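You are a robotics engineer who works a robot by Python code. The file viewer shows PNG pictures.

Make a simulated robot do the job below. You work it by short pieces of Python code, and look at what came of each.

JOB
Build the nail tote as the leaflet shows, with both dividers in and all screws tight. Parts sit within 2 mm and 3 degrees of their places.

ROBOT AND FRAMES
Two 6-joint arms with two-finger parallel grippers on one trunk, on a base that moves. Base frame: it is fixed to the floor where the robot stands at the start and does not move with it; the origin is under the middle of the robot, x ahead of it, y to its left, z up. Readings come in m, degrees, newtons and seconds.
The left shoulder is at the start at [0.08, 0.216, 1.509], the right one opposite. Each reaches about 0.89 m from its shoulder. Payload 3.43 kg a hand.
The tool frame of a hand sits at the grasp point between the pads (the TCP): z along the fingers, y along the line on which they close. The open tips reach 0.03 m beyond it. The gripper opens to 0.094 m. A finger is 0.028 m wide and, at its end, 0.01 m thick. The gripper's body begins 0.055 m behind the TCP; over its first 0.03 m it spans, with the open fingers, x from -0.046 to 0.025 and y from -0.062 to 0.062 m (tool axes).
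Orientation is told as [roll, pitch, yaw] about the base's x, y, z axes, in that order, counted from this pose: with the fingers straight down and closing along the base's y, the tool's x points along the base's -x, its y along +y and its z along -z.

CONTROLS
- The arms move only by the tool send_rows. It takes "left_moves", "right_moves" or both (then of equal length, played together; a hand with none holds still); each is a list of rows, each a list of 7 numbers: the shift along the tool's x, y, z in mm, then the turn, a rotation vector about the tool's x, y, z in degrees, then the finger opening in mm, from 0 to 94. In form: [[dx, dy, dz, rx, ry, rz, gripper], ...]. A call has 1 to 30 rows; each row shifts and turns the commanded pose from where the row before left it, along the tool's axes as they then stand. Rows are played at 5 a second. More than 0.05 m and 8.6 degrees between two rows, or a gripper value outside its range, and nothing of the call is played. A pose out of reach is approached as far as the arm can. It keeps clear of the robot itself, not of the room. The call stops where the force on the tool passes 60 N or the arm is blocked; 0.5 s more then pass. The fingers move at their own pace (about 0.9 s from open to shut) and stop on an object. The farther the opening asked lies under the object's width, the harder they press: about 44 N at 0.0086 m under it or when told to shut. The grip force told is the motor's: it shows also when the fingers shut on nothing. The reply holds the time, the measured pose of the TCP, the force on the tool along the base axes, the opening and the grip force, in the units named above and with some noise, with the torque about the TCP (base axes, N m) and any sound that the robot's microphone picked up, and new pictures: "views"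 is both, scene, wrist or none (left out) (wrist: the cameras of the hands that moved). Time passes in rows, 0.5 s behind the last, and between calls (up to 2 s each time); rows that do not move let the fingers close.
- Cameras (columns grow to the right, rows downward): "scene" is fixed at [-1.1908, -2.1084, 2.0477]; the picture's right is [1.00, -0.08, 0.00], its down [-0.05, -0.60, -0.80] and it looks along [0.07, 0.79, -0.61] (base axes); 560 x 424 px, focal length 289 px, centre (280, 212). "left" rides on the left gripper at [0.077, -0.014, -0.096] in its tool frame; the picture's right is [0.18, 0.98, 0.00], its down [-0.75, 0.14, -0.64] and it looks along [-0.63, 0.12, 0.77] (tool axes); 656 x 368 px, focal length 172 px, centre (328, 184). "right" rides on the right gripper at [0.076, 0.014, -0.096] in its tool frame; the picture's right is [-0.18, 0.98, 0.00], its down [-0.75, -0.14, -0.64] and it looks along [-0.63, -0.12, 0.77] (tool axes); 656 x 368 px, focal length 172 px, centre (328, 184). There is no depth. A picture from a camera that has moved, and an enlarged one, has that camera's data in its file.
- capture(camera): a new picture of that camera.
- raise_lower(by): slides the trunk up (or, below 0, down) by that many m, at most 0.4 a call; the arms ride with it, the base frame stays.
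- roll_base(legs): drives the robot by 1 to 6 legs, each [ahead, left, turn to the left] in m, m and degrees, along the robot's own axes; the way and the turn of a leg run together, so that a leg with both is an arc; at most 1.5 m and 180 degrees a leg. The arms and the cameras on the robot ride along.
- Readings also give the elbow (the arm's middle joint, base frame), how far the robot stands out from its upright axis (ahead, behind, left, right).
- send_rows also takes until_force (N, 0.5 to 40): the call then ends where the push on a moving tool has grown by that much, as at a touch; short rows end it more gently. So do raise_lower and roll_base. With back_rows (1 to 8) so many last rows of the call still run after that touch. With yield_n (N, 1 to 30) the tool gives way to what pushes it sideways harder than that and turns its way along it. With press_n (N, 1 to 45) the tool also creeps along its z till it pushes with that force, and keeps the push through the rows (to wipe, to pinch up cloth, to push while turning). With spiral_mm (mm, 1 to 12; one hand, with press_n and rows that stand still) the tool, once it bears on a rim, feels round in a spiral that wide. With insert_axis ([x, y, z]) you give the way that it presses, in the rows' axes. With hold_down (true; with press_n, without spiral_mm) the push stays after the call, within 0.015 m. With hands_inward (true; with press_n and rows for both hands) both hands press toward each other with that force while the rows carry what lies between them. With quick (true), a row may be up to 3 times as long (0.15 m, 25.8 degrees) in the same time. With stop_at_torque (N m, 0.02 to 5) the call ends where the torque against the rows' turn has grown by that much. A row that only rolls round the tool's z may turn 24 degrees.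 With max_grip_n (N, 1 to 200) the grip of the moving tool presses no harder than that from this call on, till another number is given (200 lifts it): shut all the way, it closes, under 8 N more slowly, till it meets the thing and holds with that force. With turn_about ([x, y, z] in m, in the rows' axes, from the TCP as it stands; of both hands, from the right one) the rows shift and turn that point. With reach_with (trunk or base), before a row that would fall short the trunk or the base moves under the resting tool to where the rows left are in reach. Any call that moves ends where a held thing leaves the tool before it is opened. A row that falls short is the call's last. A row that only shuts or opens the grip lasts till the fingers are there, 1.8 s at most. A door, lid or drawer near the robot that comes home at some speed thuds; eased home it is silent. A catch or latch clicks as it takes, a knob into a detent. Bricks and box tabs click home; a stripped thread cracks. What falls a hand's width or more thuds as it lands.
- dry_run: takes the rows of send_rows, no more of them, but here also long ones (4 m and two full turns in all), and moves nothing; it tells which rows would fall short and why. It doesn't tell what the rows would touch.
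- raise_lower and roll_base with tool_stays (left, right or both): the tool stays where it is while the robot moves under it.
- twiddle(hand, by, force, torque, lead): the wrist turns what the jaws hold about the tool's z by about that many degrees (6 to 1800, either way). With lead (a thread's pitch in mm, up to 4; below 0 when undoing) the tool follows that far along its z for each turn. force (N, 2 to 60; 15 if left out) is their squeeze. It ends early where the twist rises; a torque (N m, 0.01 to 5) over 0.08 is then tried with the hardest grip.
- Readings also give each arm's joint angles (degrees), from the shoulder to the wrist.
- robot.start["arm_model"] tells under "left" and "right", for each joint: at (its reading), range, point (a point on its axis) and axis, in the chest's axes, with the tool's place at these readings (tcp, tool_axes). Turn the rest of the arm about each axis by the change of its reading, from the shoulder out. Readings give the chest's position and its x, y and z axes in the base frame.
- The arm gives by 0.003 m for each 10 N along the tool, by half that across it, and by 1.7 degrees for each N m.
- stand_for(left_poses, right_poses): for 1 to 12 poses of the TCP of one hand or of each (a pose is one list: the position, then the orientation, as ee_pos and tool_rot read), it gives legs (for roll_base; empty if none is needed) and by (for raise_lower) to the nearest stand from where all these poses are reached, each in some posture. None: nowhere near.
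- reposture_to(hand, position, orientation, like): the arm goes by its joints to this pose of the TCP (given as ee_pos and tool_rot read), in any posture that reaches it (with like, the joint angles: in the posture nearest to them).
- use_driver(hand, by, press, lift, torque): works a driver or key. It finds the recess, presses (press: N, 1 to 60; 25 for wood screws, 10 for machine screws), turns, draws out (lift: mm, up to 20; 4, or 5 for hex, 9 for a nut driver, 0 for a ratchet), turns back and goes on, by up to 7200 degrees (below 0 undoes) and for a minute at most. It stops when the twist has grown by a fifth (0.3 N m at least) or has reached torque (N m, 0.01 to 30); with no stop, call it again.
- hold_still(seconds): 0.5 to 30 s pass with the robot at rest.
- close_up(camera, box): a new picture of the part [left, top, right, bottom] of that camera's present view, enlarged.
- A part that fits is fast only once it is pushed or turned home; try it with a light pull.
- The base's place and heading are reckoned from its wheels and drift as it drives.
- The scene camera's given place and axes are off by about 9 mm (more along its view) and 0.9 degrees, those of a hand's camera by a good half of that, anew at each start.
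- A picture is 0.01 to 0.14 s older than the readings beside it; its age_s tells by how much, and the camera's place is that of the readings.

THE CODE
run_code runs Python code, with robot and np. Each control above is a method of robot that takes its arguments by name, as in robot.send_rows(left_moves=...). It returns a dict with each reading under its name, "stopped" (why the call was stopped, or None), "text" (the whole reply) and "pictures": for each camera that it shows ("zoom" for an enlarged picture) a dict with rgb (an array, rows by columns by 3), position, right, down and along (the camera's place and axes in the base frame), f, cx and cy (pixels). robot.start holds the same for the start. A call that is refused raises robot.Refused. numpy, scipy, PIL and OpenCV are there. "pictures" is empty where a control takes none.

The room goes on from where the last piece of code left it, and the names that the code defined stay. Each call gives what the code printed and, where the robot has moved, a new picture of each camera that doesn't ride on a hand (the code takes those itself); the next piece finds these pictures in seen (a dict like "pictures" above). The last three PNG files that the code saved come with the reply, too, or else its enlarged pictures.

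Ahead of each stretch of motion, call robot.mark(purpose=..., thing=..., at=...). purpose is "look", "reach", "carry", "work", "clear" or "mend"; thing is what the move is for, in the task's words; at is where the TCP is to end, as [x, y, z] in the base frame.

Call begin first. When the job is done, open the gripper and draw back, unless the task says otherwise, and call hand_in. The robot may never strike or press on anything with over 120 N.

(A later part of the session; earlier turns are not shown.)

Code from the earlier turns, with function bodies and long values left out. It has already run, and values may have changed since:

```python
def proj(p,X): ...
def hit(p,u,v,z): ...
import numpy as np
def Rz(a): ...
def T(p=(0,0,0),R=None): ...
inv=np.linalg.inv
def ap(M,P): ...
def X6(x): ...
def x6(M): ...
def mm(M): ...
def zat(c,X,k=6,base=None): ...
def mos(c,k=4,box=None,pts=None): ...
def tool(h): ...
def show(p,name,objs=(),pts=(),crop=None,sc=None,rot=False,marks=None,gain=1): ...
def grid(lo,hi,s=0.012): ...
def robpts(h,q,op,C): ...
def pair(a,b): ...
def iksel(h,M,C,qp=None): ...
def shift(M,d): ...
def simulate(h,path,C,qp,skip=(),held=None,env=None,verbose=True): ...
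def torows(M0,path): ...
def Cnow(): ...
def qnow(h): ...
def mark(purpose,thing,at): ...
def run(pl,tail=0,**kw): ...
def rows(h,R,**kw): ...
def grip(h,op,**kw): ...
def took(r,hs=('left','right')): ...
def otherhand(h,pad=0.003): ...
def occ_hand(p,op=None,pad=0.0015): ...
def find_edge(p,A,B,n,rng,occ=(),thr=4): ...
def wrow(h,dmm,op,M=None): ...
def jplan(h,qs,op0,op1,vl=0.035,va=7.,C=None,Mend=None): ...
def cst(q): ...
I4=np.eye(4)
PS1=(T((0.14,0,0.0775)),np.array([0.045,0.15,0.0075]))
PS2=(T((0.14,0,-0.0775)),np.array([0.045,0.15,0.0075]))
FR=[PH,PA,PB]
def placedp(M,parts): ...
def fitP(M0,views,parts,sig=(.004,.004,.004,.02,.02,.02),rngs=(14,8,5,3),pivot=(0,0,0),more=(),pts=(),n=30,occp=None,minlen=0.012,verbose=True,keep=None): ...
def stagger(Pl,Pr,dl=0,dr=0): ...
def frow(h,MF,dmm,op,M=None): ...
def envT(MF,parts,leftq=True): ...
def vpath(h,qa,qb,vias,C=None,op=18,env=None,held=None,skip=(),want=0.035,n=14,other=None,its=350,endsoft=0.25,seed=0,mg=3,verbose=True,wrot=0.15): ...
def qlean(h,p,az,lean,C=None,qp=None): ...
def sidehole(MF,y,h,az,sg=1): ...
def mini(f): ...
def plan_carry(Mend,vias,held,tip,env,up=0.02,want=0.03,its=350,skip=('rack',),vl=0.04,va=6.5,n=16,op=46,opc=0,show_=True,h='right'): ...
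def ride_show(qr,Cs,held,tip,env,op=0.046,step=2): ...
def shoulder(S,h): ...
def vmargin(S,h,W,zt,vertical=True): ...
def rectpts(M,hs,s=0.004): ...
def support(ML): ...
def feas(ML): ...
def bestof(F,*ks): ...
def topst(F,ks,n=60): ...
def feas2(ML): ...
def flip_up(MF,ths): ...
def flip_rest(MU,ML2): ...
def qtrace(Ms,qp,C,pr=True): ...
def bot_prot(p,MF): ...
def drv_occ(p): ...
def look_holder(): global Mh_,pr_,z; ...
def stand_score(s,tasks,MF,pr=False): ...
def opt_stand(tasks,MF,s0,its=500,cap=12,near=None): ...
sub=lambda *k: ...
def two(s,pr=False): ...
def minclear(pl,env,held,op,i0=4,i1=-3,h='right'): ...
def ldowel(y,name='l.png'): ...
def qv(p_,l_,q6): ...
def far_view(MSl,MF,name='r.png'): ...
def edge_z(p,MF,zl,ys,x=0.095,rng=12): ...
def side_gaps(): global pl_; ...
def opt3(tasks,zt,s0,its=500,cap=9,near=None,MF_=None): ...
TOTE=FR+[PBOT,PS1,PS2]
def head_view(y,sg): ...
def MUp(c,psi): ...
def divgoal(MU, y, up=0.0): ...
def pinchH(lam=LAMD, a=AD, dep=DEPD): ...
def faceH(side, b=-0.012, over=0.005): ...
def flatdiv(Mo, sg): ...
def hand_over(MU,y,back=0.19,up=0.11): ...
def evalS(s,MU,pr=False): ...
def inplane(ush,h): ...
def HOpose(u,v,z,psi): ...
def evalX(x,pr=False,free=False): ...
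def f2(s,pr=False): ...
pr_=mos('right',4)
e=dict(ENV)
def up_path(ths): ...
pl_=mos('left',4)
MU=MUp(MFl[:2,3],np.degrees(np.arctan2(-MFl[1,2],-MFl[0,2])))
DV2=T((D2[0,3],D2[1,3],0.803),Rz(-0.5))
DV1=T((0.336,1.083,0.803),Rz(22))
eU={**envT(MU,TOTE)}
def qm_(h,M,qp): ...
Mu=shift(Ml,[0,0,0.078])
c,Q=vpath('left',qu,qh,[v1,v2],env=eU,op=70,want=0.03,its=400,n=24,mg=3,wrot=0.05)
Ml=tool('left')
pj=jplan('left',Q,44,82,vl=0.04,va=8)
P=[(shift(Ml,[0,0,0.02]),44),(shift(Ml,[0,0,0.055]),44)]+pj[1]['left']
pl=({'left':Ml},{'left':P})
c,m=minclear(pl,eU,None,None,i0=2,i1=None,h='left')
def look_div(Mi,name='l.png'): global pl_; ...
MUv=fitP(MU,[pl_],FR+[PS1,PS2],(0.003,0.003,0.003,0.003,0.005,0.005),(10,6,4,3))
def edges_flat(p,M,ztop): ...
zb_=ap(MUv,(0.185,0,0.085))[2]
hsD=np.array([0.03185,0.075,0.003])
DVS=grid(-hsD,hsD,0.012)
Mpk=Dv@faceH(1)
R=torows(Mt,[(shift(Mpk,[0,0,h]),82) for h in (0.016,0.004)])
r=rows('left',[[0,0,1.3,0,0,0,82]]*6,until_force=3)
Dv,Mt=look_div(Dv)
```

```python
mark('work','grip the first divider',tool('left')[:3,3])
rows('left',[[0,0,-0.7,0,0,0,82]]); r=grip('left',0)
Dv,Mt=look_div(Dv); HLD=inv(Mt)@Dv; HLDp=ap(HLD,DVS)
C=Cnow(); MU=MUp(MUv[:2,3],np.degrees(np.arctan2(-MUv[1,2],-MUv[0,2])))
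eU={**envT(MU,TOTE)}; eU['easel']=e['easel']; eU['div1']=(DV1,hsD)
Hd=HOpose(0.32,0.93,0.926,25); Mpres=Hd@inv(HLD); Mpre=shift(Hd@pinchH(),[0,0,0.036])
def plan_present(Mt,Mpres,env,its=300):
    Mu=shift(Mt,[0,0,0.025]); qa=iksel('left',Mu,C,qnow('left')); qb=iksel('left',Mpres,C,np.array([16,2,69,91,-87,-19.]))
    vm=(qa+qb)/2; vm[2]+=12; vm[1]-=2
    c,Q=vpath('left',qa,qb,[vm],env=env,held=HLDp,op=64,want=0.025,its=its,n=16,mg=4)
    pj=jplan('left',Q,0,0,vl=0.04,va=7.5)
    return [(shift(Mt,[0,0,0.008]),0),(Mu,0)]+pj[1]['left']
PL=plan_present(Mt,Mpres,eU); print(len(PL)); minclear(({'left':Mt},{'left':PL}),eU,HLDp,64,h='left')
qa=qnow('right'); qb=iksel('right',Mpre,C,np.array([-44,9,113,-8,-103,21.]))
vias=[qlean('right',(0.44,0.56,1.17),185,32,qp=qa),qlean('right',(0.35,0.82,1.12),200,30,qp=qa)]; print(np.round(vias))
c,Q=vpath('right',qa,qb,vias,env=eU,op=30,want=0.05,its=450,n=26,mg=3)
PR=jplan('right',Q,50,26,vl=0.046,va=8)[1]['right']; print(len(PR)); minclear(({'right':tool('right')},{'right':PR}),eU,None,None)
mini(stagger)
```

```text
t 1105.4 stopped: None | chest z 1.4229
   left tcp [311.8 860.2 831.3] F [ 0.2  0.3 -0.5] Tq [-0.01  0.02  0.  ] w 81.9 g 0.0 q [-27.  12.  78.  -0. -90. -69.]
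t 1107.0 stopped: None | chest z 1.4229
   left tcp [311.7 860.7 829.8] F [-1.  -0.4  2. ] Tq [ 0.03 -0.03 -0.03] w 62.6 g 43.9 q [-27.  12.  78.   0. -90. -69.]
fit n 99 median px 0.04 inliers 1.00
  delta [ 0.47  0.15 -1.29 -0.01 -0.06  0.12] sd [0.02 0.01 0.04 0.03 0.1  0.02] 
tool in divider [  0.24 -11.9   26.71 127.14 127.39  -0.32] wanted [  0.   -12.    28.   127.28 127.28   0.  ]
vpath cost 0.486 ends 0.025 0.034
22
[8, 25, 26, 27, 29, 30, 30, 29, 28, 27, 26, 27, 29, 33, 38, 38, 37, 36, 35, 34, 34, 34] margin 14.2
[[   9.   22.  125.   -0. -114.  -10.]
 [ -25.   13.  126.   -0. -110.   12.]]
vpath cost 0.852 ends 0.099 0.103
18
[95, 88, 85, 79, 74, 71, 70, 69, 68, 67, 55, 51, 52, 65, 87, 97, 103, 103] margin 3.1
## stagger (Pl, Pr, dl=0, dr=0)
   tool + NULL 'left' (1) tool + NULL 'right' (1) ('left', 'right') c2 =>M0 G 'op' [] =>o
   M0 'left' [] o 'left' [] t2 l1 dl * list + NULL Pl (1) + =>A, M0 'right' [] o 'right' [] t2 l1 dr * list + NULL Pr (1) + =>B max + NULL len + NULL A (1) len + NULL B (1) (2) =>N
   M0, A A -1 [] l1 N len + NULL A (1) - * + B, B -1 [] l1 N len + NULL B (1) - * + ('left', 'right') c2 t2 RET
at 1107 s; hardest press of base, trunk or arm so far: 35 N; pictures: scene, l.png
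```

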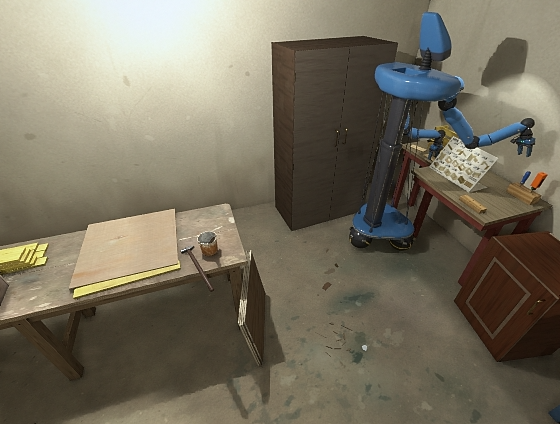

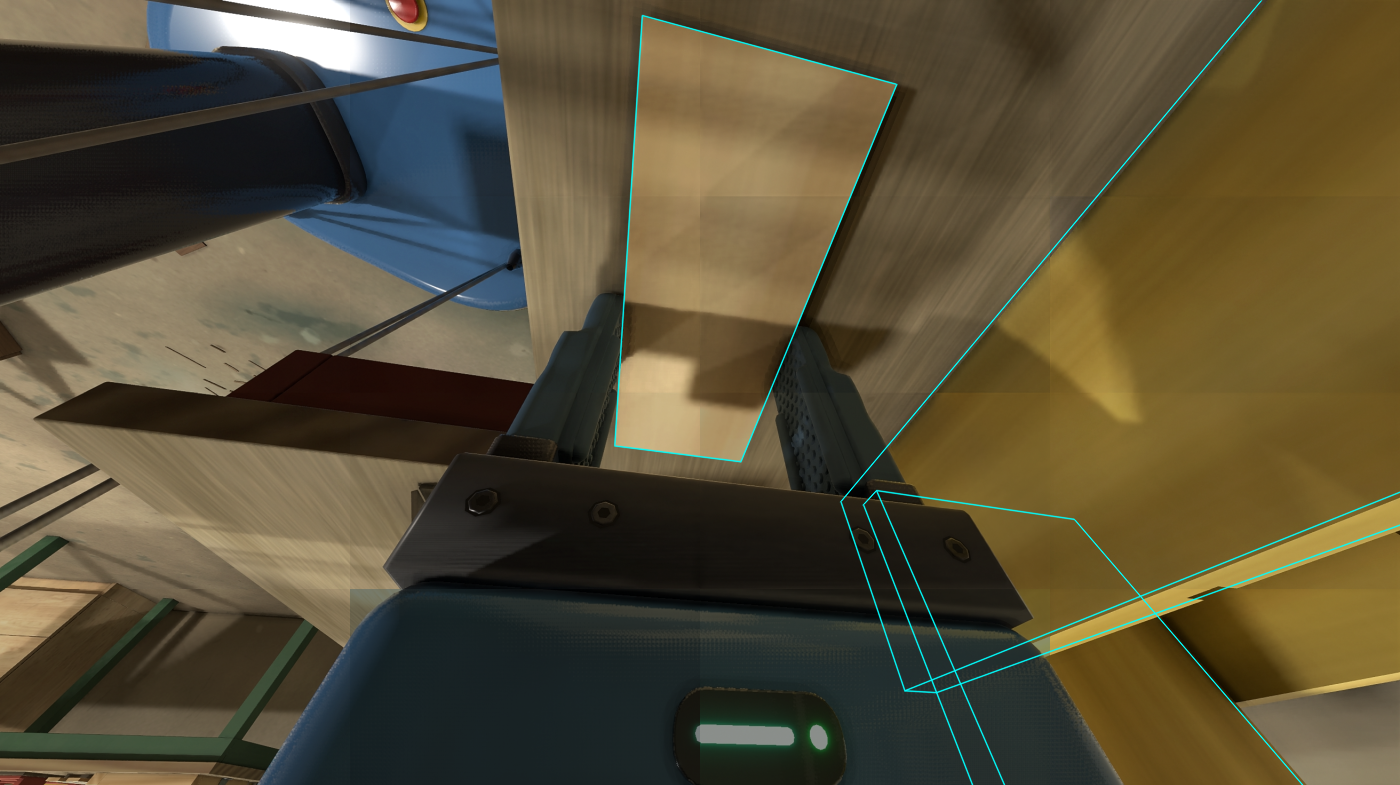

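```python
def apart(pl,heldL=None,heldR=None,opL=None):
    C=Cnow(); S={h:simulate(h,pl[1][h],C,qnow(h),verbose=False) for h in pl[1]}; out=[]
    for i in range(len(pl[1]['left'])):
        a=robpts('left',S['left']['qs'][i],(opL or pl[1]['left'][i][1])/1000,C); b=robpts('right',S['right']['qs'][i],pl[1]['right'][i][1]/1000,C)
        if heldL is not None: a['held']=(ap(pl[1]['left'][i][0],heldL),0.0)
        if heldR is not None: b['held']=(ap(pl[1]['right'][i][0],heldR),0.0)
        out.append(pair(a,b))
    print([round(o[0]*1000) for o in out],out[-1]); return out
pl=stagger(PL,PR,0,8); o=apart(pl,HLDp,opL=63)
RL=torows(pl[0]['left'],pl[1]['left']); RR=torows(pl[0]['right'],pl[1]['right']); print(len(RL),robot.dry_run(left_moves=RL,right_moves=RR)['text'])
```

```text
[311, 311, 312, 313, 314, 314, 315, 315, 315, 315, 315, 315, 315, 315, 315, 289, 260, 230, 201, 172, 141, 107, 71, 41, 23, 19] (0.0193, ('held', 'fing'))
26 every row is in reach
at 1107 s; hardest press of base, trunk or arm so far: 35 N; pictures: scene
```

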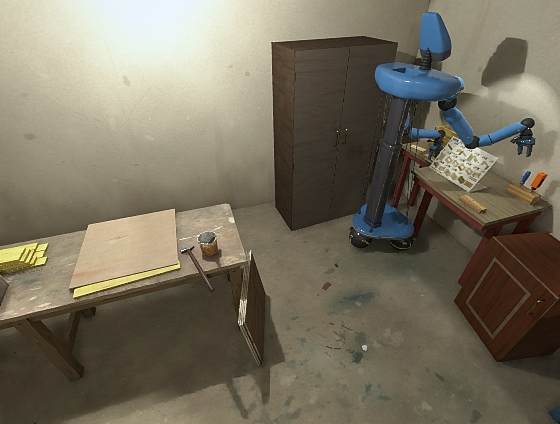

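```python
mark('carry','first divider: turn it on edge for the other hand',Mpres[:3,3])
r=run(pl,tail=1); print([l for l in r['text'].split('\n') if 'reach' in l])
def look_ho():
    global pl_,pr_
    pl_=mos('left',4); pr_=mos('right',4); Ml=pl_['WO']@pl_['toolO']; Mr=pr_['WO']@pr_['toolO']
    pl_['occ']=occ_hand(pl_)+otherhand('right'); pr_['occ']=occ_hand(pr_)+otherhand('left')
    Dl=fitP(Ml@HLD,[pl_],[(I4,hsD)],(0.002,0.002,0.002,0.01,0.01,0.01),(10,6,4,3)); print('slip in left',mm(inv(Ml@HLD)@Dl))
    Dr=fitP(Dl,[pr_],[(I4,hsD)],(0.002,0.002,0.002,0.003,0.003,0.003),(10,6,4,3),minlen=0.004)
    show(pl_,'l.png',objs=[(Dl,hsD)]); show(pr_,'r.png',objs=[(Dr,hsD)]+placedp(MU,FR+[PS1,PS2]))
    print('right off goal: by left',mm(inv(Dl@pinchH())@Mr),'by right',mm(inv(Dr@pinchH())@Mr)); return Dl,Dr,Ml,Mr
Dl,Dr,Ml,Mr=look_ho()
```

```text
t 1113.4 stopped: None | chest z 1.4229
   left tcp [321.1 961.7 926.5] F [1.1 0.6 0.2] Tq [ 0.01 -0.01  0.  ] w 62.6 g 44.0 q [ 16.   3.  68.  91. -87. -18.]
   right tcp [ 273.3  907.1 1006.1] F [-0.1  0.1 -0.5] Tq [-0.02  0.05  0.01] w 25.8 g 0.0 q [ -43.    9.  112.   -8. -102.   21.]
[]
fit n 96 median px 0.28 inliers 0.96
  delta [ 0.08  0.07 -0.08 -0.02  0.08  0.  ] sd [0.02 0.01 0.05 0.04 0.13 0.02] 
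slip in left [ 0.08  0.07 -0.08 -0.02  0.08  0.  ]
fit n 115 median px 0.16 inliers 0.99
  delta [ 3.05  0.25 -1.48 -0.19 -0.11  0.31] sd [0.53 0.25 0.06 0.03 0.04 0.11] 
right off goal: by left [-10.7   -2.58 -33.46   0.08   0.06  -0.04] by right [-11.45  -0.77 -36.12   0.25  -0.25   0.09]
at 1113 s; hardest press of base, trunk or arm so far: 35 N; pictures: scene, l.png, r.png
```

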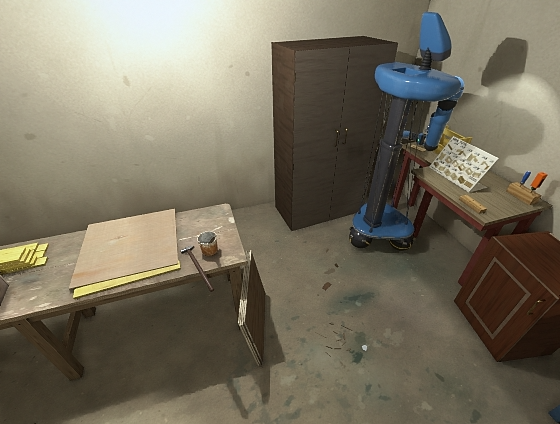

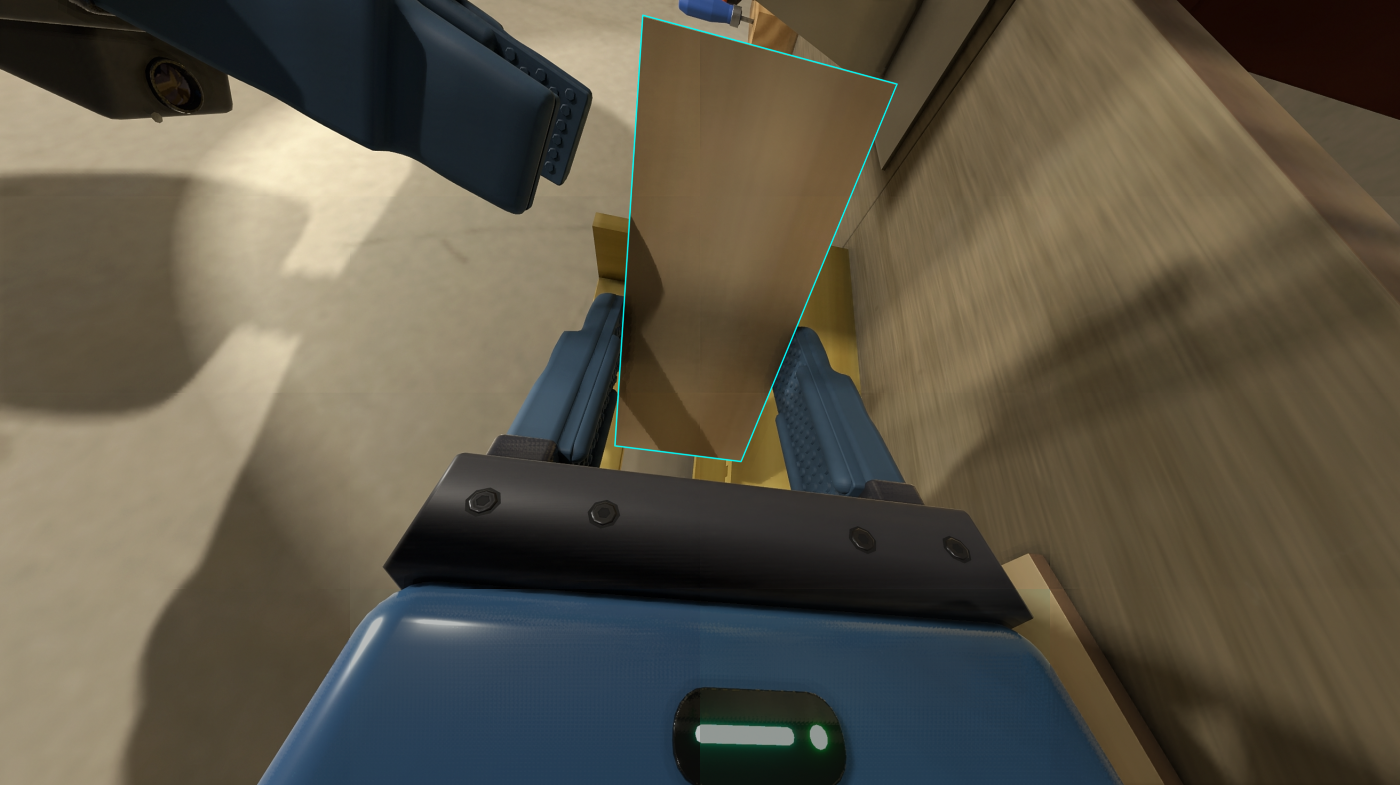

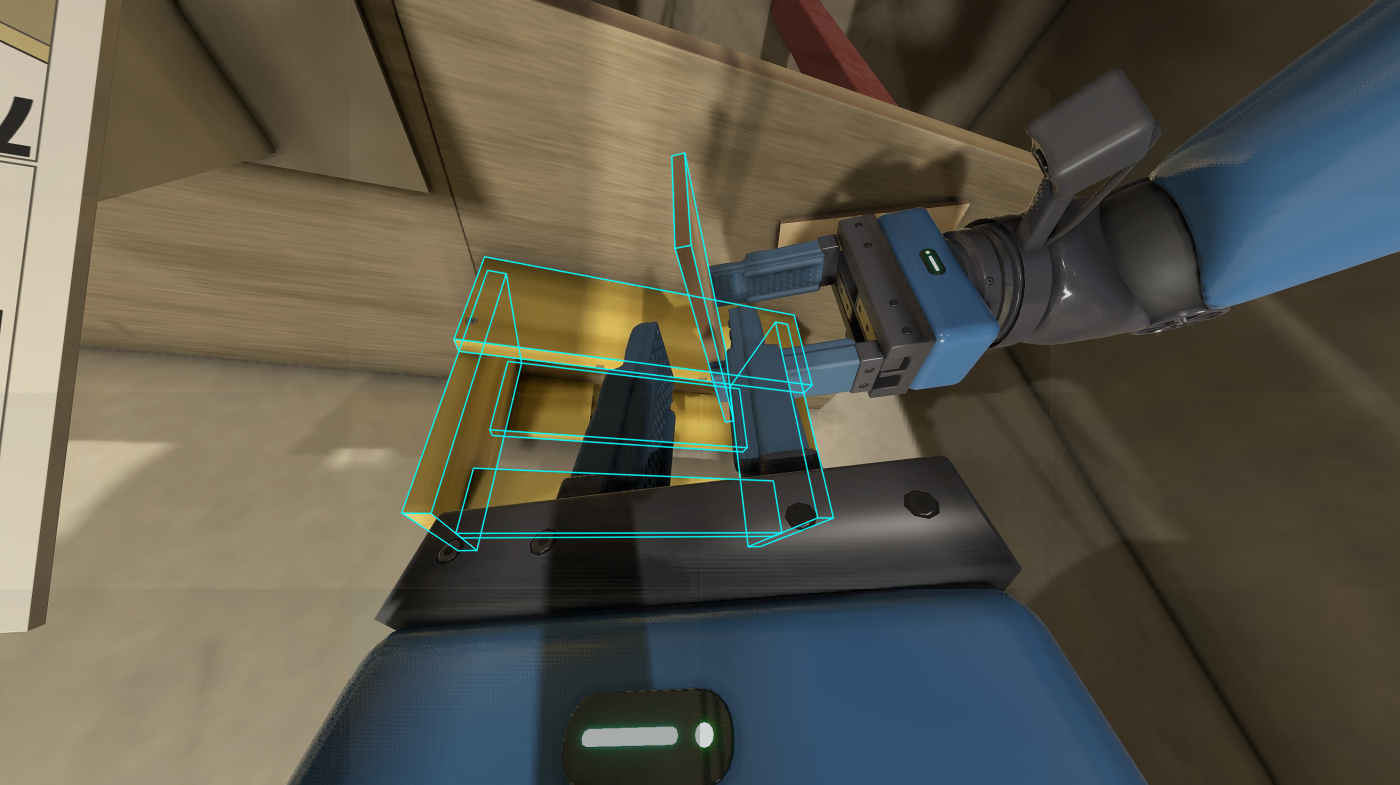

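```python
mark('reach','first divider: take it by its top edge',(Dr@pinchH())[:3,3])
rows('right',[[6.1,0.7,19,0,0,0,26],[5,0,15,0,0,0,26],[0,0,0,0,0,0,26]])
Dl,Dr,Ml,Mr=look_ho()
```

```text
t 1114.1 stopped: None | chest z 1.4229
   right tcp [273.9 907.7 970.5] F [-0.4  0.1 -0.2] Tq [-0.   -0.01 -0.02] w 25.8 g 0.0 q [-43.   7. 107.  -8. -96.  22.]
fit n 84 median px 0.23 inliers 0.92
  delta [ 0.05  0.06 -0.02  0.03  0.07  0.01] sd [0.03 0.01 0.05 0.04 0.13 0.02] 
slip in left [ 0.05  0.06 -0.02  0.03  0.07  0.01]
fit n 106 median px 0.20 inliers 0.98
  delta [ 2.54  0.61 -1.01 -0.27 -0.13  0.32] sd [0.36 0.2  0.06 0.04 0.04 0.11] 
right off goal: by left [ 0.58 -2.32  0.33  0.09 -0.01 -0.07] by right [-0.52 -0.95 -1.66  0.3  -0.33  0.14]
at 1114 s; hardest press of base, trunk or arm so far: 35 N; pictures: scene, l.png, r.png
```

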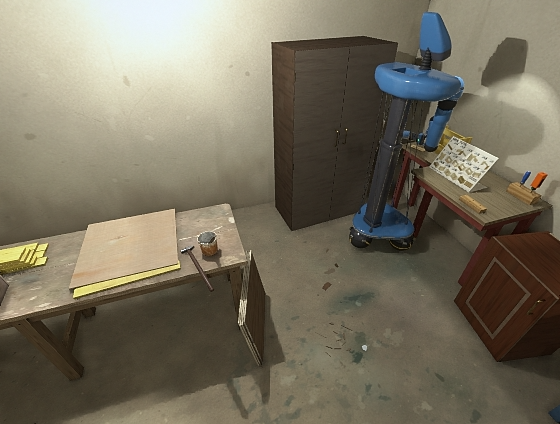

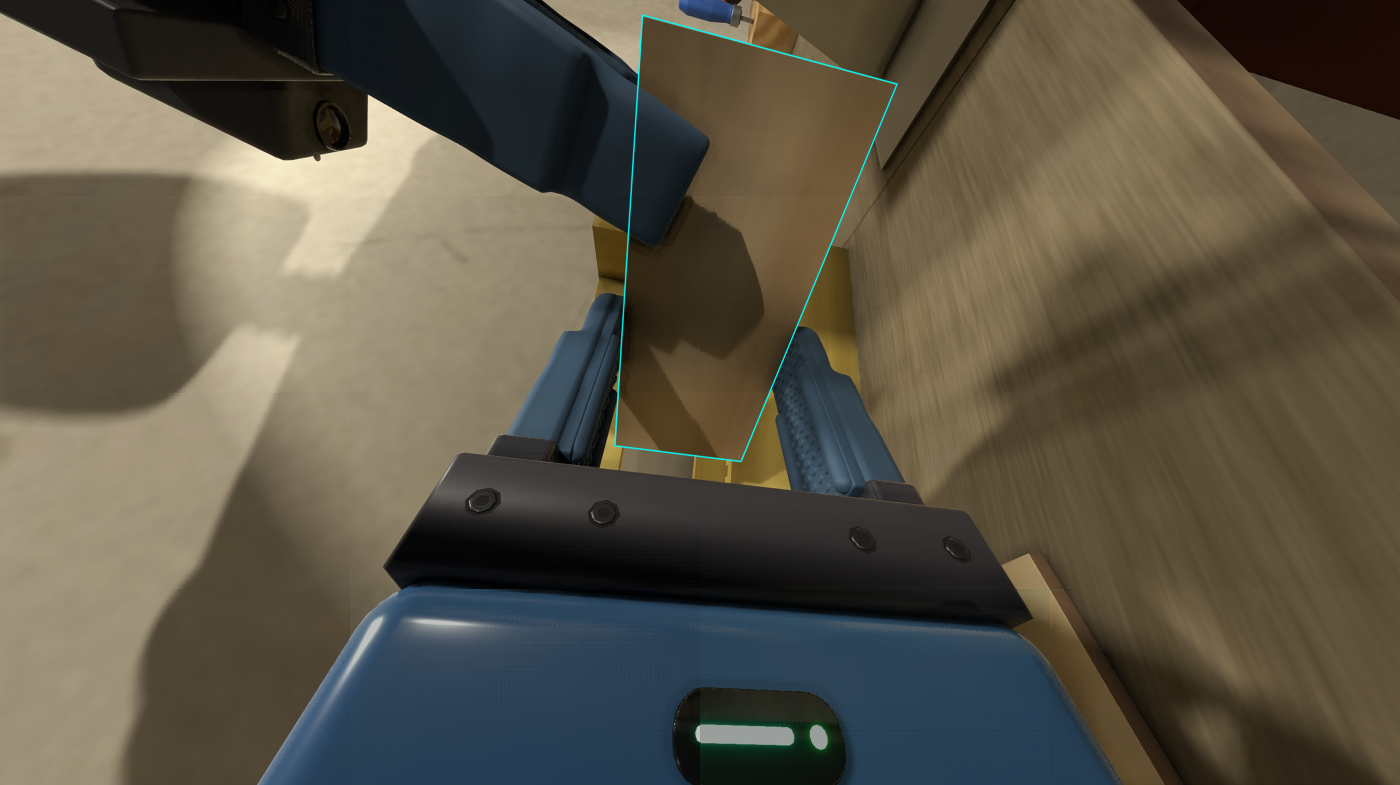

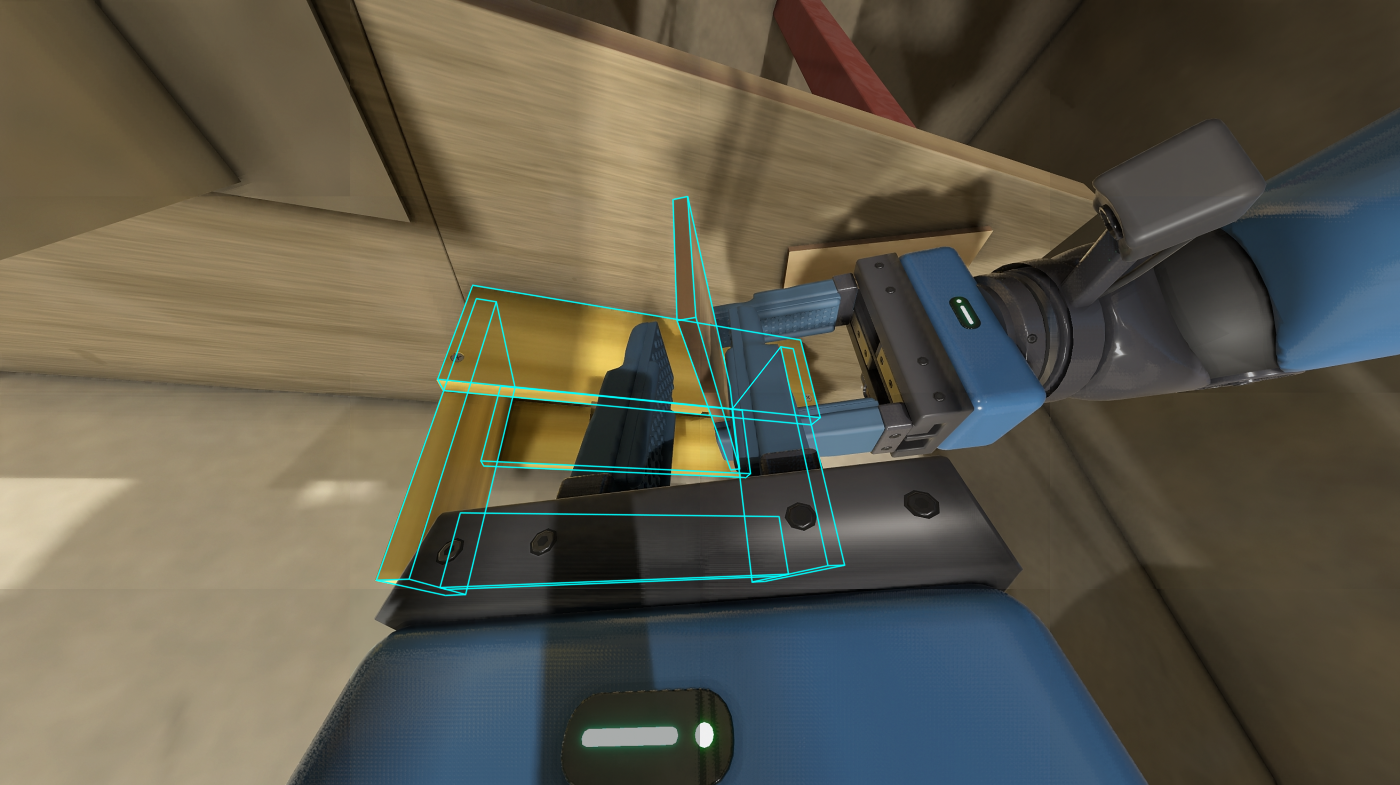

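```python
mark('work','take the first divider over',tool('right')[:3,3])
rows('right',[[0,0.8,0,0,0,0,0]]); 
r=rows('right',[[0,0,0,0,0,0,0]]*3); took(r,['left'])
assert 0.002<r['right_grip_width']<0.007
r=rows('left',[[0,0,0,0,0,0,82]]); took(r,['right'])
Dl,Dr,Ml,Mr=look_ho()
```

```text
t 1115.1 stopped: None | chest z 1.4229
   right tcp [272.9 909.3 969.7] F [0.5 1.  0.8] Tq [0.01 0.01 0.02] w 4.7 g 43.7 q [-43.   7. 107.  -8. -96.  22.]
t 1115.8 stopped: None | chest z 1.4229
   right tcp [273.  909.4 969.6] F [ 1.6  0.1 -0.4] Tq [ 0.    0.01 -0.02] w 4.7 g 44.1 q [-43.   7. 107.  -8. -96.  22.]
t 1115.8 stopped: None | chest z 1.4229
   left tcp [320.2 962.1 926.1] F [-1.   0.3  0.9] Tq [-0.02 -0.01 -0.03] w 62.6 g 43.8 q [ 16.   3.  68.  91. -87. -18.]
t 1116.6 stopped: None | chest z 1.4229
   left tcp [320.5 962.3 925.8] F [ 0.7  0.5 -0.4] Tq [ 0.02 -0.    0.01] w 81.8 g 0.1 q [ 16.   3.  68.  91. -87. -18.]
t 1116.6 stopped: None | chest z 1.4229
   right tcp [272.8 909.3 969.9] F [ 0.8 -1.2 -0.1] Tq [-0.03  0.03  0.02] w 4.7 g 44.2 q [-43.   7. 107.  -8. -96.  22.]
fit n 110 median px 0.18 inliers 0.94
  delta [-0.58  0.46  0.03  0.06 -0.09  0.05] sd [0.02 0.01 0.05 0.05 0.12 0.02] 
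slip in left [-0.58  0.46  0.03  0.06 -0.09  0.05]
fit n 65 median px 0.15 inliers 1.00
  delta [ 3.26  0.43 -1.24 -0.35 -0.04  0.15] sd [0.46 0.34 0.09 0.08 0.05 0.15] 
right off goal: by left [ 0.41 -1.18  0.9   0.07  0.05 -0.11] by right [-0.94  0.42 -1.92  0.23 -0.1   0.21]
at 1117 s; hardest press of base, trunk or arm so far: 35 N; pictures: scene, l.png, r.png
```

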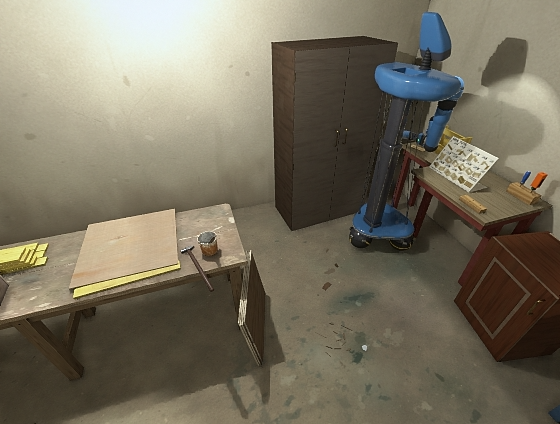

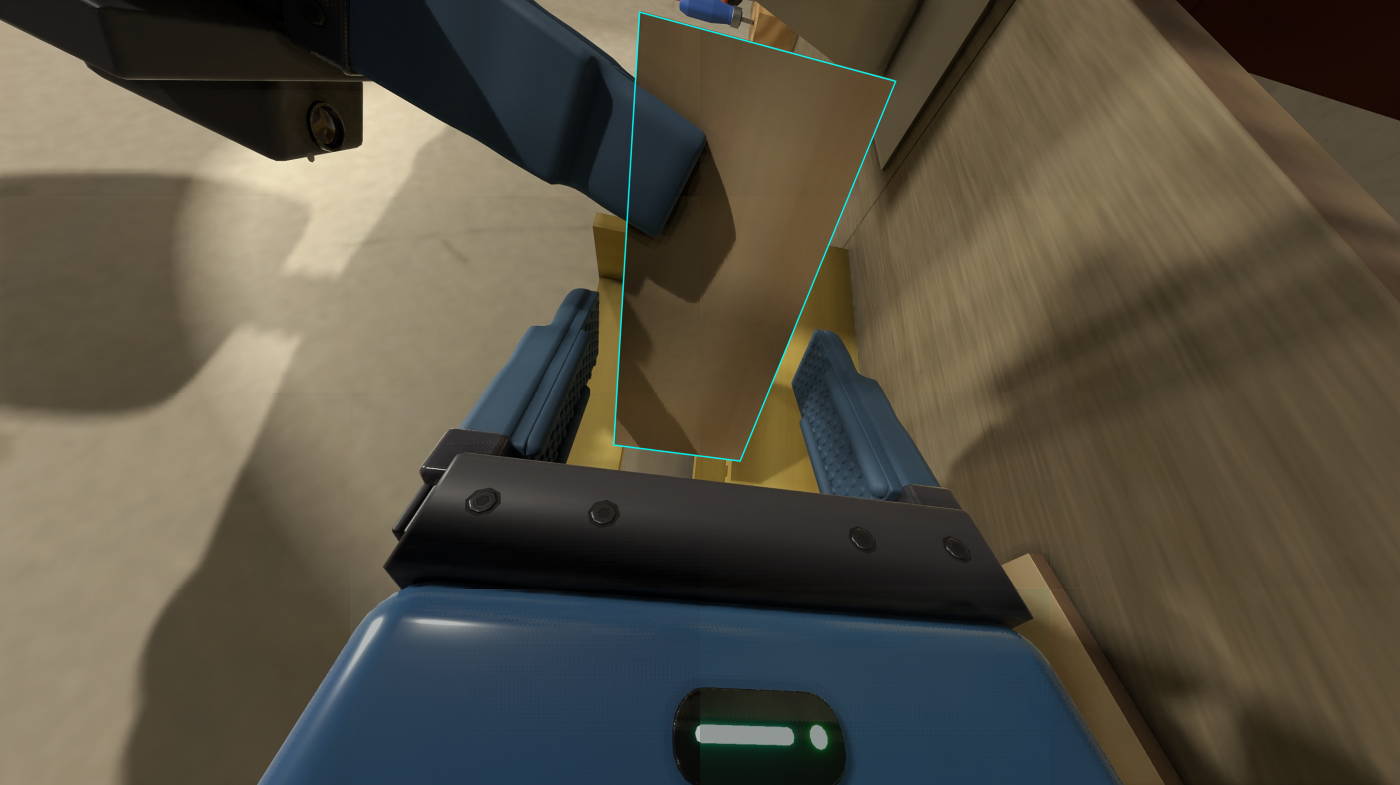

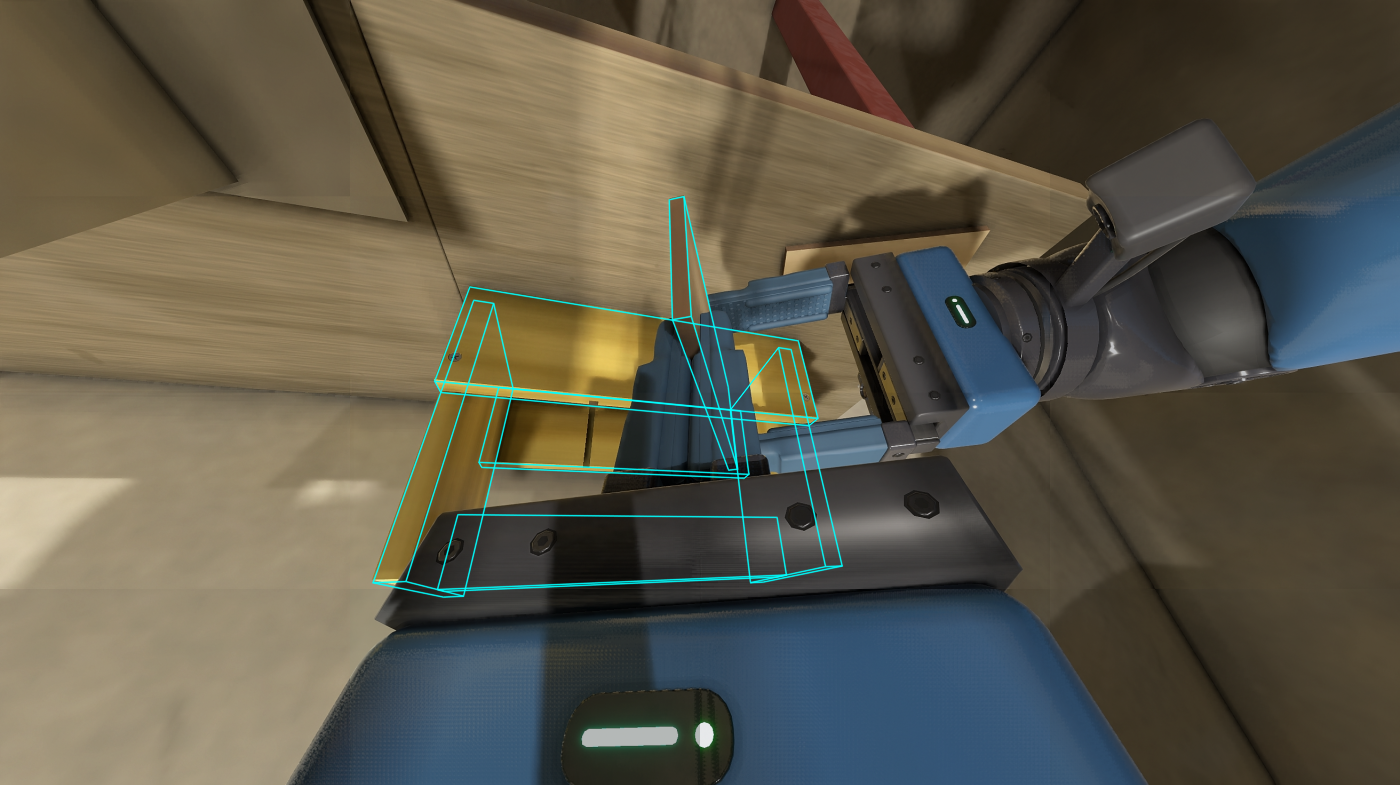

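```python
C=Cnow()
pr_['occ']=pr_['occ']+[(Dr,hsD+0.001)]
MUr=fitP(MU,[pr_],FR+[PS1,PS2],(0.003,0.003,0.003,0.005,0.005,0.005),(10,6,4,3)); print(mm(inv(MU)@MUr))
HRD=inv(Mr)@Dr; HRDp=ap(HRD,DVS); print(mm(HRD),mm(inv(pinchH())))
def dg(MU,y,up=0.0,back=0.0): return MU@T((0.1685-0.03185-up,y,back),np.array([[1,0,0],[0,0,-1],[0,1,0.]]))
UE=0.0735+0.003   # bottom edge 3 mm over the sides
def entry_path(y,Dnow,MUx):
    a=dg(MUx,y,UE+0.007,0.165); b=dg(MUx,y,UE+0.005,0.102)
    wp=[(Dnow@X6(x6(inv(Dnow)@a)*s)@inv(HRD),0) for s in (0.12,0.35,0.6,0.82)]
    wp+=[(dg(MUx,y,UE+0.007,0.158)@inv(HRD),0),(dg(MUx,y,UE+0.006,0.13)@inv(HRD),0),(dg(MUx,y,UE+0.005,0.11)@inv(HRD),0),(b@inv(HRD),0)]
    return wp
PR=entry_path(0.045,Dr,MUr)
Ml=tool('left'); PL=[(Ml@T((0,0,-d)),82) for d in (0.015,0.04,0.05)]
pl=stagger(PL,PR,0,2)
eU={**envT(MUr,TOTE)}; eU['easel']=e['easel']; eU['div1']=(DV1,hsD)
minclear(pl,eU,HRDp,6,i0=0,i1=None); minclear(pl,eU,None,82,i0=0,i1=None,h='left'); o=apart(pl,None,HRDp)
RL=torows(pl[0]['left'],pl[1]['left']); RR=torows(pl[0]['right'],pl[1]['right']); print(np.round(RR,1)); print(robot.dry_run(left_moves=RL,right_moves=RR)['text'])
```

```text
fit n 349 median px 0.06 inliers 0.99
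  delta [ 1.18  0.73  0.64 -0.18 -0.01 -0.1 ] sd [0.04 0.03 0.05 0.02 0.02 0.01] 
[ 1.18  0.73  0.64 -0.18 -0.01 -0.1 ]
[-33.88  -0.05  61.72 -77.95 -54.27 -54.34] [-34.93   0.    59.74 -77.6  -54.34 -54.34]
[32, 32, 28, 21, 16, 12, 10, 9, 8, 8] margin 7.4
[57, 57, 57, 57, 57, 57, 57, 57, 57, 57] margin 19.6
[12, 35, 52, 59, 67, 68, 67, 58, 55, 56] (0.0563, ('fing', 'body'))
[[ -0.    0.    0.    0.    0.    0.    0. ]
 [ -0.    0.    0.    0.    0.    0.    0. ]
 [  0.6  -4.1  -1.1   1.1  -0.    3.1   0. ]
 [  0.3  -8.   -1.8   2.2  -0.1   6.    0. ]
 [ -1.3  -8.8  -1.4   2.4  -0.1   6.5   0. ]
 [ -2.6  -7.6  -0.7   2.1  -0.1   5.7   0. ]
 [ -9.7  -6.6   2.2   1.7  -0.    4.7   0. ]
 [-26.    0.1  10.6   0.    0.    0.    0. ]
 [-18.4   0.1   7.8   0.    0.    0.    0. ]
 [ -7.5   0.    2.7   0.    0.    0.    0. ]]
every row is in reach
at 1117 s; hardest press of base, trunk or arm so far: 35 N; pictures: scene
```

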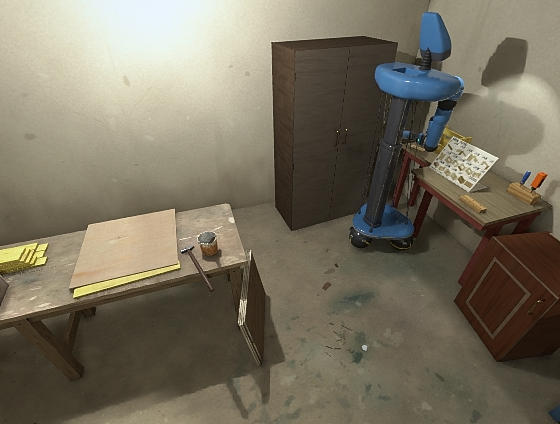

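```python
import inspect
print(qnow('left'),qnow('right'))
print(tool('right'),tool('left'))
print(type(pl), len(pl))
for k in pl if isinstance(pl,dict) else []:
    print(k, np.array(pl[k]).shape)
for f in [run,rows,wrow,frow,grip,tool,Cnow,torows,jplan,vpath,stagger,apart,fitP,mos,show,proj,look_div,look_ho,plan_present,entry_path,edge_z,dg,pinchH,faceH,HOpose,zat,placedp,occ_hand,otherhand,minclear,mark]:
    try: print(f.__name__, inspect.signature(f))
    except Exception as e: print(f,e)
```

```text
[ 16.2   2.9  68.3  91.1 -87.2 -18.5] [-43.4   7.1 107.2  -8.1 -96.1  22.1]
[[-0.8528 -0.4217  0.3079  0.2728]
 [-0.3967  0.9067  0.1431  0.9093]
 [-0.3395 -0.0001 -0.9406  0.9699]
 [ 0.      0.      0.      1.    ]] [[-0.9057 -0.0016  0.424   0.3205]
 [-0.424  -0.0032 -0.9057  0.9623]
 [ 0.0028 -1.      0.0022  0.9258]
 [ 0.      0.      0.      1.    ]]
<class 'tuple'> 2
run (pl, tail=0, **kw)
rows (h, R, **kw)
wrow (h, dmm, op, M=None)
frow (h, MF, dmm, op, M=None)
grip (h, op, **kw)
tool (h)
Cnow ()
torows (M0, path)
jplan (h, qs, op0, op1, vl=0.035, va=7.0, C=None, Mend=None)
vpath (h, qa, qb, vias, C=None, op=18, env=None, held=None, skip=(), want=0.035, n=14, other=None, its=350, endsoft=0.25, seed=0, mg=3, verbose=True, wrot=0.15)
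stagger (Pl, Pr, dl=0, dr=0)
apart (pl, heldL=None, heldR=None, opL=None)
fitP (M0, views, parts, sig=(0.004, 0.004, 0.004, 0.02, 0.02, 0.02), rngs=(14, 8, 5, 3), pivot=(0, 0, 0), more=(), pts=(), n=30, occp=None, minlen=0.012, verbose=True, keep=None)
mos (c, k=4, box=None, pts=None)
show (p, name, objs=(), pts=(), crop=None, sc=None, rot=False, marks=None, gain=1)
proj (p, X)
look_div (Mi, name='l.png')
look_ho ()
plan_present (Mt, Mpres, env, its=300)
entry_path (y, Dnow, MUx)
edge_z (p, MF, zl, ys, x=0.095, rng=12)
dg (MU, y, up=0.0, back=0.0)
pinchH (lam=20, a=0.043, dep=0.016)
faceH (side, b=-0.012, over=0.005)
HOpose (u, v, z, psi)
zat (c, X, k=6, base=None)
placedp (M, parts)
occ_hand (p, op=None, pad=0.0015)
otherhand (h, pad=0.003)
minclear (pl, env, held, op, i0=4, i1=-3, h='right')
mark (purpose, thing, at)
at 1117 s; hardest press of base, trunk or arm so far: 35 N; pictures: none, as the robot has not moved
```

```python
np.set_printoptions(precision=4,suppress=True,linewidth=160)
print(np.array(pl[0]).shape, np.array(pl[1]).shape)
print(type(pl[0]), pl[0][0], pl[1][0])
for f in [run,rows,wrow,frow,entry_path,dg,look_ho,edge_z,mos,zat]:
    print('=====',f.__name__)
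    try: print(mini(f))
    except Exception as e: print(e)
```

```text
() ()
Traceback (most recent call last):
  File "code413", line 3, in <module>
    print(type(pl[0]), pl[0][0], pl[1][0])
                       ~~~~~^^^
KeyError: 0
at 1117 s; hardest press of base, trunk or arm so far: 35 N; pictures: none, as the robot has not moved
```

```python
for P in pl:
    print(type(P), {k:(np.array(v).shape if not isinstance(v,(str,float,int)) else v) for k,v in P.items()})
for f in [run,rows,wrow,frow,entry_path,dg,look_ho,edge_z,mos,zat]:
    print('=====',f.__name__)
    try: print(mini(f))
    except Exception as e: print(e)
```

```text
<class 'dict'> {'left': (4, 4), 'right': (4, 4)}
Traceback (most recent call last):
  File "code414", line 2, in <module>
    print(type(P), {k:(np.array(v).shape if not isinstance(v,(str,float,int)) else v) for k,v in P.items()})
                       ~~~~~~~~^^^
ValueError: setting an array element with a sequence. The requested array has an inhomogeneous shape after 2 dimensions. The detected shape was (10, 2) + inhomogeneous part.
at 1117 s; hardest press of base, trunk or arm so far: 35 N; pictures: none, as the robot has not moved
```

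```python
print(pl[0]); 
for k,v in pl[1].items():
    print(k,len(v))
    for x in v: print('  ',x[0][:3,3], x[1])
for f in [run,rows,wrow,frow,entry_path,dg,look_ho,edge_z,mos,zat]:
    print('=====',f.__name__)
    try: print(mini(f))
    except Exception as e: print(e)
```

```text
{'left': array([[-0.9057, -0.0016,  0.424 ,  0.3205],
       [-0.424 , -0.0032, -0.9057,  0.9623],
       [ 0.0028, -1.    ,  0.0022,  0.9258],
       [ 0.    ,  0.    ,  0.    ,  1.    ]]), 'right': array([[-0.8528, -0.4217,  0.3079,  0.2728],
       [-0.3967,  0.9067,  0.1431,  0.9093],
       [-0.3395, -0.0001, -0.9406,  0.9699],
       [ 0.    ,  0.    ,  0.    ,  1.    ]])}
left 10
   [0.3142 0.9759 0.9258] 82
   [0.3036 0.9985 0.9257] 82
   [0.2993 1.0076 0.9257] 82
   [0.2993 1.0076 0.9257] 82
   [0.2993 1.0076 0.9257] 82
   [0.2993 1.0076 0.9257] 82
   [0.2993 1.0076 0.9257] 82
   [0.2993 1.0076 0.9257] 82
   [0.2993 1.0076 0.9257] 82
   [0.2993 1.0076 0.9257] 82
right 10
   [0.2728 0.9093 0.9699] 0.0
   [0.2728 0.9093 0.9699] 0.0
   [0.2736 0.9052 0.9708] 0
   [0.2758 0.8974 0.9724] 0
   [0.2788 0.8891 0.9741] 0
   [0.2821 0.8819 0.9757] 0
   [0.2923 0.8758 0.9769] 0
   [0.3202 0.8746 0.9759] 0
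   [0.3402 0.8737 0.9749] 0
   [0.3482 0.8734 0.9749] 0
===== run
## run (pl, tail=0, **kw)
   pl unpack =>M0, P P get_it h swap m0 swap get_it for_it =>h, h torows + NULL M0, h [] P, h [] P, h [] -1 [] l1 tail * + (2) map_ad J end_fo pop_to =>R =>h len + NULL list + NULL R .values + NULL|self (0) (1) 0 [] (1) =>N swap =>h rerais swap pop_to
   int + NULL np .ceil + NULL|self N np .ceil + NULL|self N 30 / (1) / (1) (1) =>n
   range + NULL 0 N, n (3) get_it for_it =>i end_fo pop_to
   robot .send_rows () m0 R get_it h swap m0 swap get_it for_it =>h, h '_moves' + R, h [] i, i n + binary map_ad J end_fo pop_to swap =>h dict_m kw dict_m (1) =>r swap =>h rerais
   R get_it for_it =>h, R h [] i, i n + binary -1 [] 6 [] G 'op' [] h => J end_fo pop_to
   took + NULL r list + NULL R (1) (2) pop_to
   r 'stopped' [] to_boo J J pop_to J
   P get_it for_it =>h, P h [] -1 [] 0 [] G 'cmd' [] h => J end_fo pop_to
   r RET swap pop_to
None
===== rows
## rows (h, R, **kw)
   robot .send_rows () m0 h '_moves' + R get_it x a swap l0 swap get_it for_it =>x, x get_it a swap l0 swap get_it for_it =>a float + NULL a (1) list_a J end_fo pop_to swap =>a list_a J end_fo pop_to swap =>a =>x m1 dict_m kw dict_m (1) =>r float + NULL R -1 [] 6 [] (1) G 'op' [] h => took + NULL r, h l1 (2) RET swap pop_to swap =>a rerais swap pop_to swap =>a =>x rerais
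None
===== wrow
## wrow (h, dmm, op, M=None)
   M J tool + NULL h (1) J M =>M list + NULL M None 3 s2 None 3 s2 t2 [] .T np .array + NULL|self dmm float (2) @ (1) 0 0 0 op l4 + RET
None
===== frow
## frow (h, MF, dmm, op, M=None)
   wrow + NULL h, MF None 3 s2 None 3 s2 t2 [] np .array + NULL|self dmm float (2) @ op, M (4) RET
None
===== entry_path
## entry_path (y, Dnow, MUx)
   dg + NULL MUx, y UE 0.007 + 0.165 (4) =>a dg + NULL MUx, y UE 0.005 + 0.102 (4) =>b
   (0.12, 0.35, 0.6, 0.82) get_it s swap l0 swap get_it for_it =>s, Dnow X6 + NULL x6 + NULL inv + NULL Dnow (1) a @ (1) s * (1) @ inv + NULL HRD (1) @ 0 t2 list_a J end_fo pop_to =>wp =>s swap =>s rerais
   wp dg + NULL MUx, y UE 0.007 + 0.158 (4) inv + NULL HRD (1) @ 0 t2 dg + NULL MUx, y UE 0.006 + 0.13 (4) inv + NULL HRD (1) @ 0 t2 dg + NULL MUx, y UE 0.005 + 0.11 (4) inv + NULL HRD (1) @ 0 t2 b inv + NULL HRD (1) @ 0 t2 l4 += =>wp
   wp RET swap pop_to
None
===== dg
## dg (MU, y, up=0.0, back=0.0)
   MU T + NULL 0.13665 up - y, back t3 np .array + NULL|self l0 (1, 0, 0) list_e l0 (0, 0, -1) list_e l0 (0, 1, 0.0) list_e l3 (1) (2) @ RET
None
===== look_ho
## look_ho ()
   mos + NULL 'left' 4 (2) =>pl_ mos + NULL 'right' 4 (2) =>pr_ pl_ 'WO' [] pl_ 'toolO' [] @ =>Ml pr_ 'WO' [] pr_ 'toolO' [] @ =>Mr
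   occ_hand + NULL pl_ (1) otherhand + NULL 'right' (1) + pl_ 'occ' => occ_hand + NULL pr_ (1) otherhand + NULL 'left' (1) + pr_ 'occ' =>
   fitP + NULL Ml HLD @ pl_ l1 I4 hsD t2 l1 (0.002, 0.002, 0.002, 0.01, 0.01, 0.01) (10, 6, 4, 3) (5) =>Dl print + NULL 'slip in left' mm + NULL inv + NULL Ml HLD @ (1) Dl @ (1) (2) pop_to
   fitP + NULL Dl pr_ l1 I4 hsD t2 l1 (0.002, 0.002, 0.002, 0.003, 0.003, 0.003) (10, 6, 4, 3) 0.004 ('minlen',) (6) =>Dr
   show + NULL pl_ 'l.png' Dl hsD t2 l1 ('objs',) (3) pop_to show + NULL pr_ 'r.png' Dr hsD t2 l1 placedp + NULL MU FR PS1 PS2 l2 + (2) + ('objs',) (3) pop_to
   print + NULL 'right off goal: by left' mm + NULL inv + NULL Dl pinchH + NULL (0) @ (1) Mr @ (1) 'by right' mm + NULL inv + NULL Dr pinchH + NULL (0) @ (1) Mr @ (1) (4) pop_to Dl, Dr Ml, Mr t4 RET
None
===== edge_z
## edge_z (p, MF, zl, ys, x=0.095, rng=12)
   l0 =>out
   ys get_it for_it =>y0 end_fo pop_to
   ap + NULL MF, x y0 0.012 - zl t3 (2) =>A ap + NULL MF, x y0 0.012 + zl t3 (2) =>B
   np .array + NULL|self find_edge + NULL p, A B 10 rng, p 'occ' [] ('occ',) (6) (1) =>uv
   uv None None s2 None 2 s2 t2 [] get_it a b swap l0 swap get_it for_it unpack =>a, b ap + NULL inv + NULL MF (1) hitpl + NULL p, a b, A MF None 3 s2 0 t2 [] (5) (2) 2 [] list_a J end_fo pop_to =>P =>a =>b swap =>b =>a rerais push_e
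   out .append + NULL|self round + NULL float + NULL abs + NULL np .median + NULL|self P (1) (1) abs + NULL zl (1) - 1000 * (1) 2 (2) (1) pop_to J
   Exception check_ J =>ex out .append + NULL|self None (1) pop_to pop_ex None =>ex delete J None =>ex delete rerais rerais copy pop_ex rerais
   out RET swap pop_to
None
===== mos
## mos (c, k=4, box=None, pts=None)
   snap + NULL c (1) =>b, b 'rgb' [] .shape None 2 binary unpack =>H, W W, k // H, k // =>h, w
   pts J
   proj + NULL b np .array + NULL|self pts (1) (2) =>uv, uv None None s2 0 t2 [] .min + NULL|self (0) 8 - uv None None s2 1 t2 [] .min + NULL|self (0) 8 - uv None None s2 0 t2 [] .max + NULL|self (0) 8 + uv None None s2 1 t2 [] .max + NULL|self (0) 8 + l4 =>box
   cv2 .resize + NULL|self b 'rgb' [] W, k * H, k * t2 cv2 .INTER_CUBIC ('interpolation',) (3) =>out, out .astype + NULL|self np .float32 (1) =>ref
   range + NULL k (1) get_it for_it =>j end_fo pop_to
   range + NULL k (1) get_it for_it =>i end_fo pop_to J
   i, w * j, h * i 1 + w * j 1 + h * l4 =>bx
   box J bx 2 [] box 0 [] bool(<=) J bx 0 [] box 2 [] bool(>=) J bx 3 [] box 1 [] bool(<=) J bx 1 [] box 3 [] bool(>=) J J
   np .asarray + NULL|self robot .close_up + NULL|self c, bx ('camera', 'box') (2) 'pictures' [] 'zoom' [] 'rgb' [] (1) .astype + NULL|self np .float32 (1) =>z
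   ref, j H * j 1 + H * s2 i, W * i 1 + W * s2 t2 [] .mean + NULL|self (0, 1) (1) z .mean + NULL|self (0, 1) (1) / =>g
   np .clip + NULL|self z g * 0 255 (3) out, j H * j 1 + H * s2 i, W * i 1 + W * s2 t2 => J
   out, b 'rgb' => b 'f' copy copy [] k *= swap swap => b 'cx' copy copy [] k *= swap swap => b 'cy' copy copy [] k *= swap swap =>
   b RET
None
===== zat
## zat (c, X, k=6, base=None)
   base copy to_boo J pop_to snap + NULL c (1) =>b, b 'rgb' [] .shape None 2 binary unpack =>H, W len + NULL X (1) 3 bool(==) J proj + NULL b, X (2) J X unpack =>u, v
   W, k / H, k / =>h, w np .clip + NULL|self u, w 2 / - 0 W, w - (3) =>l np .clip + NULL|self v, h 2 / - 0 H, h - (3) =>t
   zbox + NULL c, l t, l w + t, h + l4 (2) RET
None
at 1117 s; hardest press of base, trunk or arm so far: 35 N; pictures: none, as the robot has not moved
```

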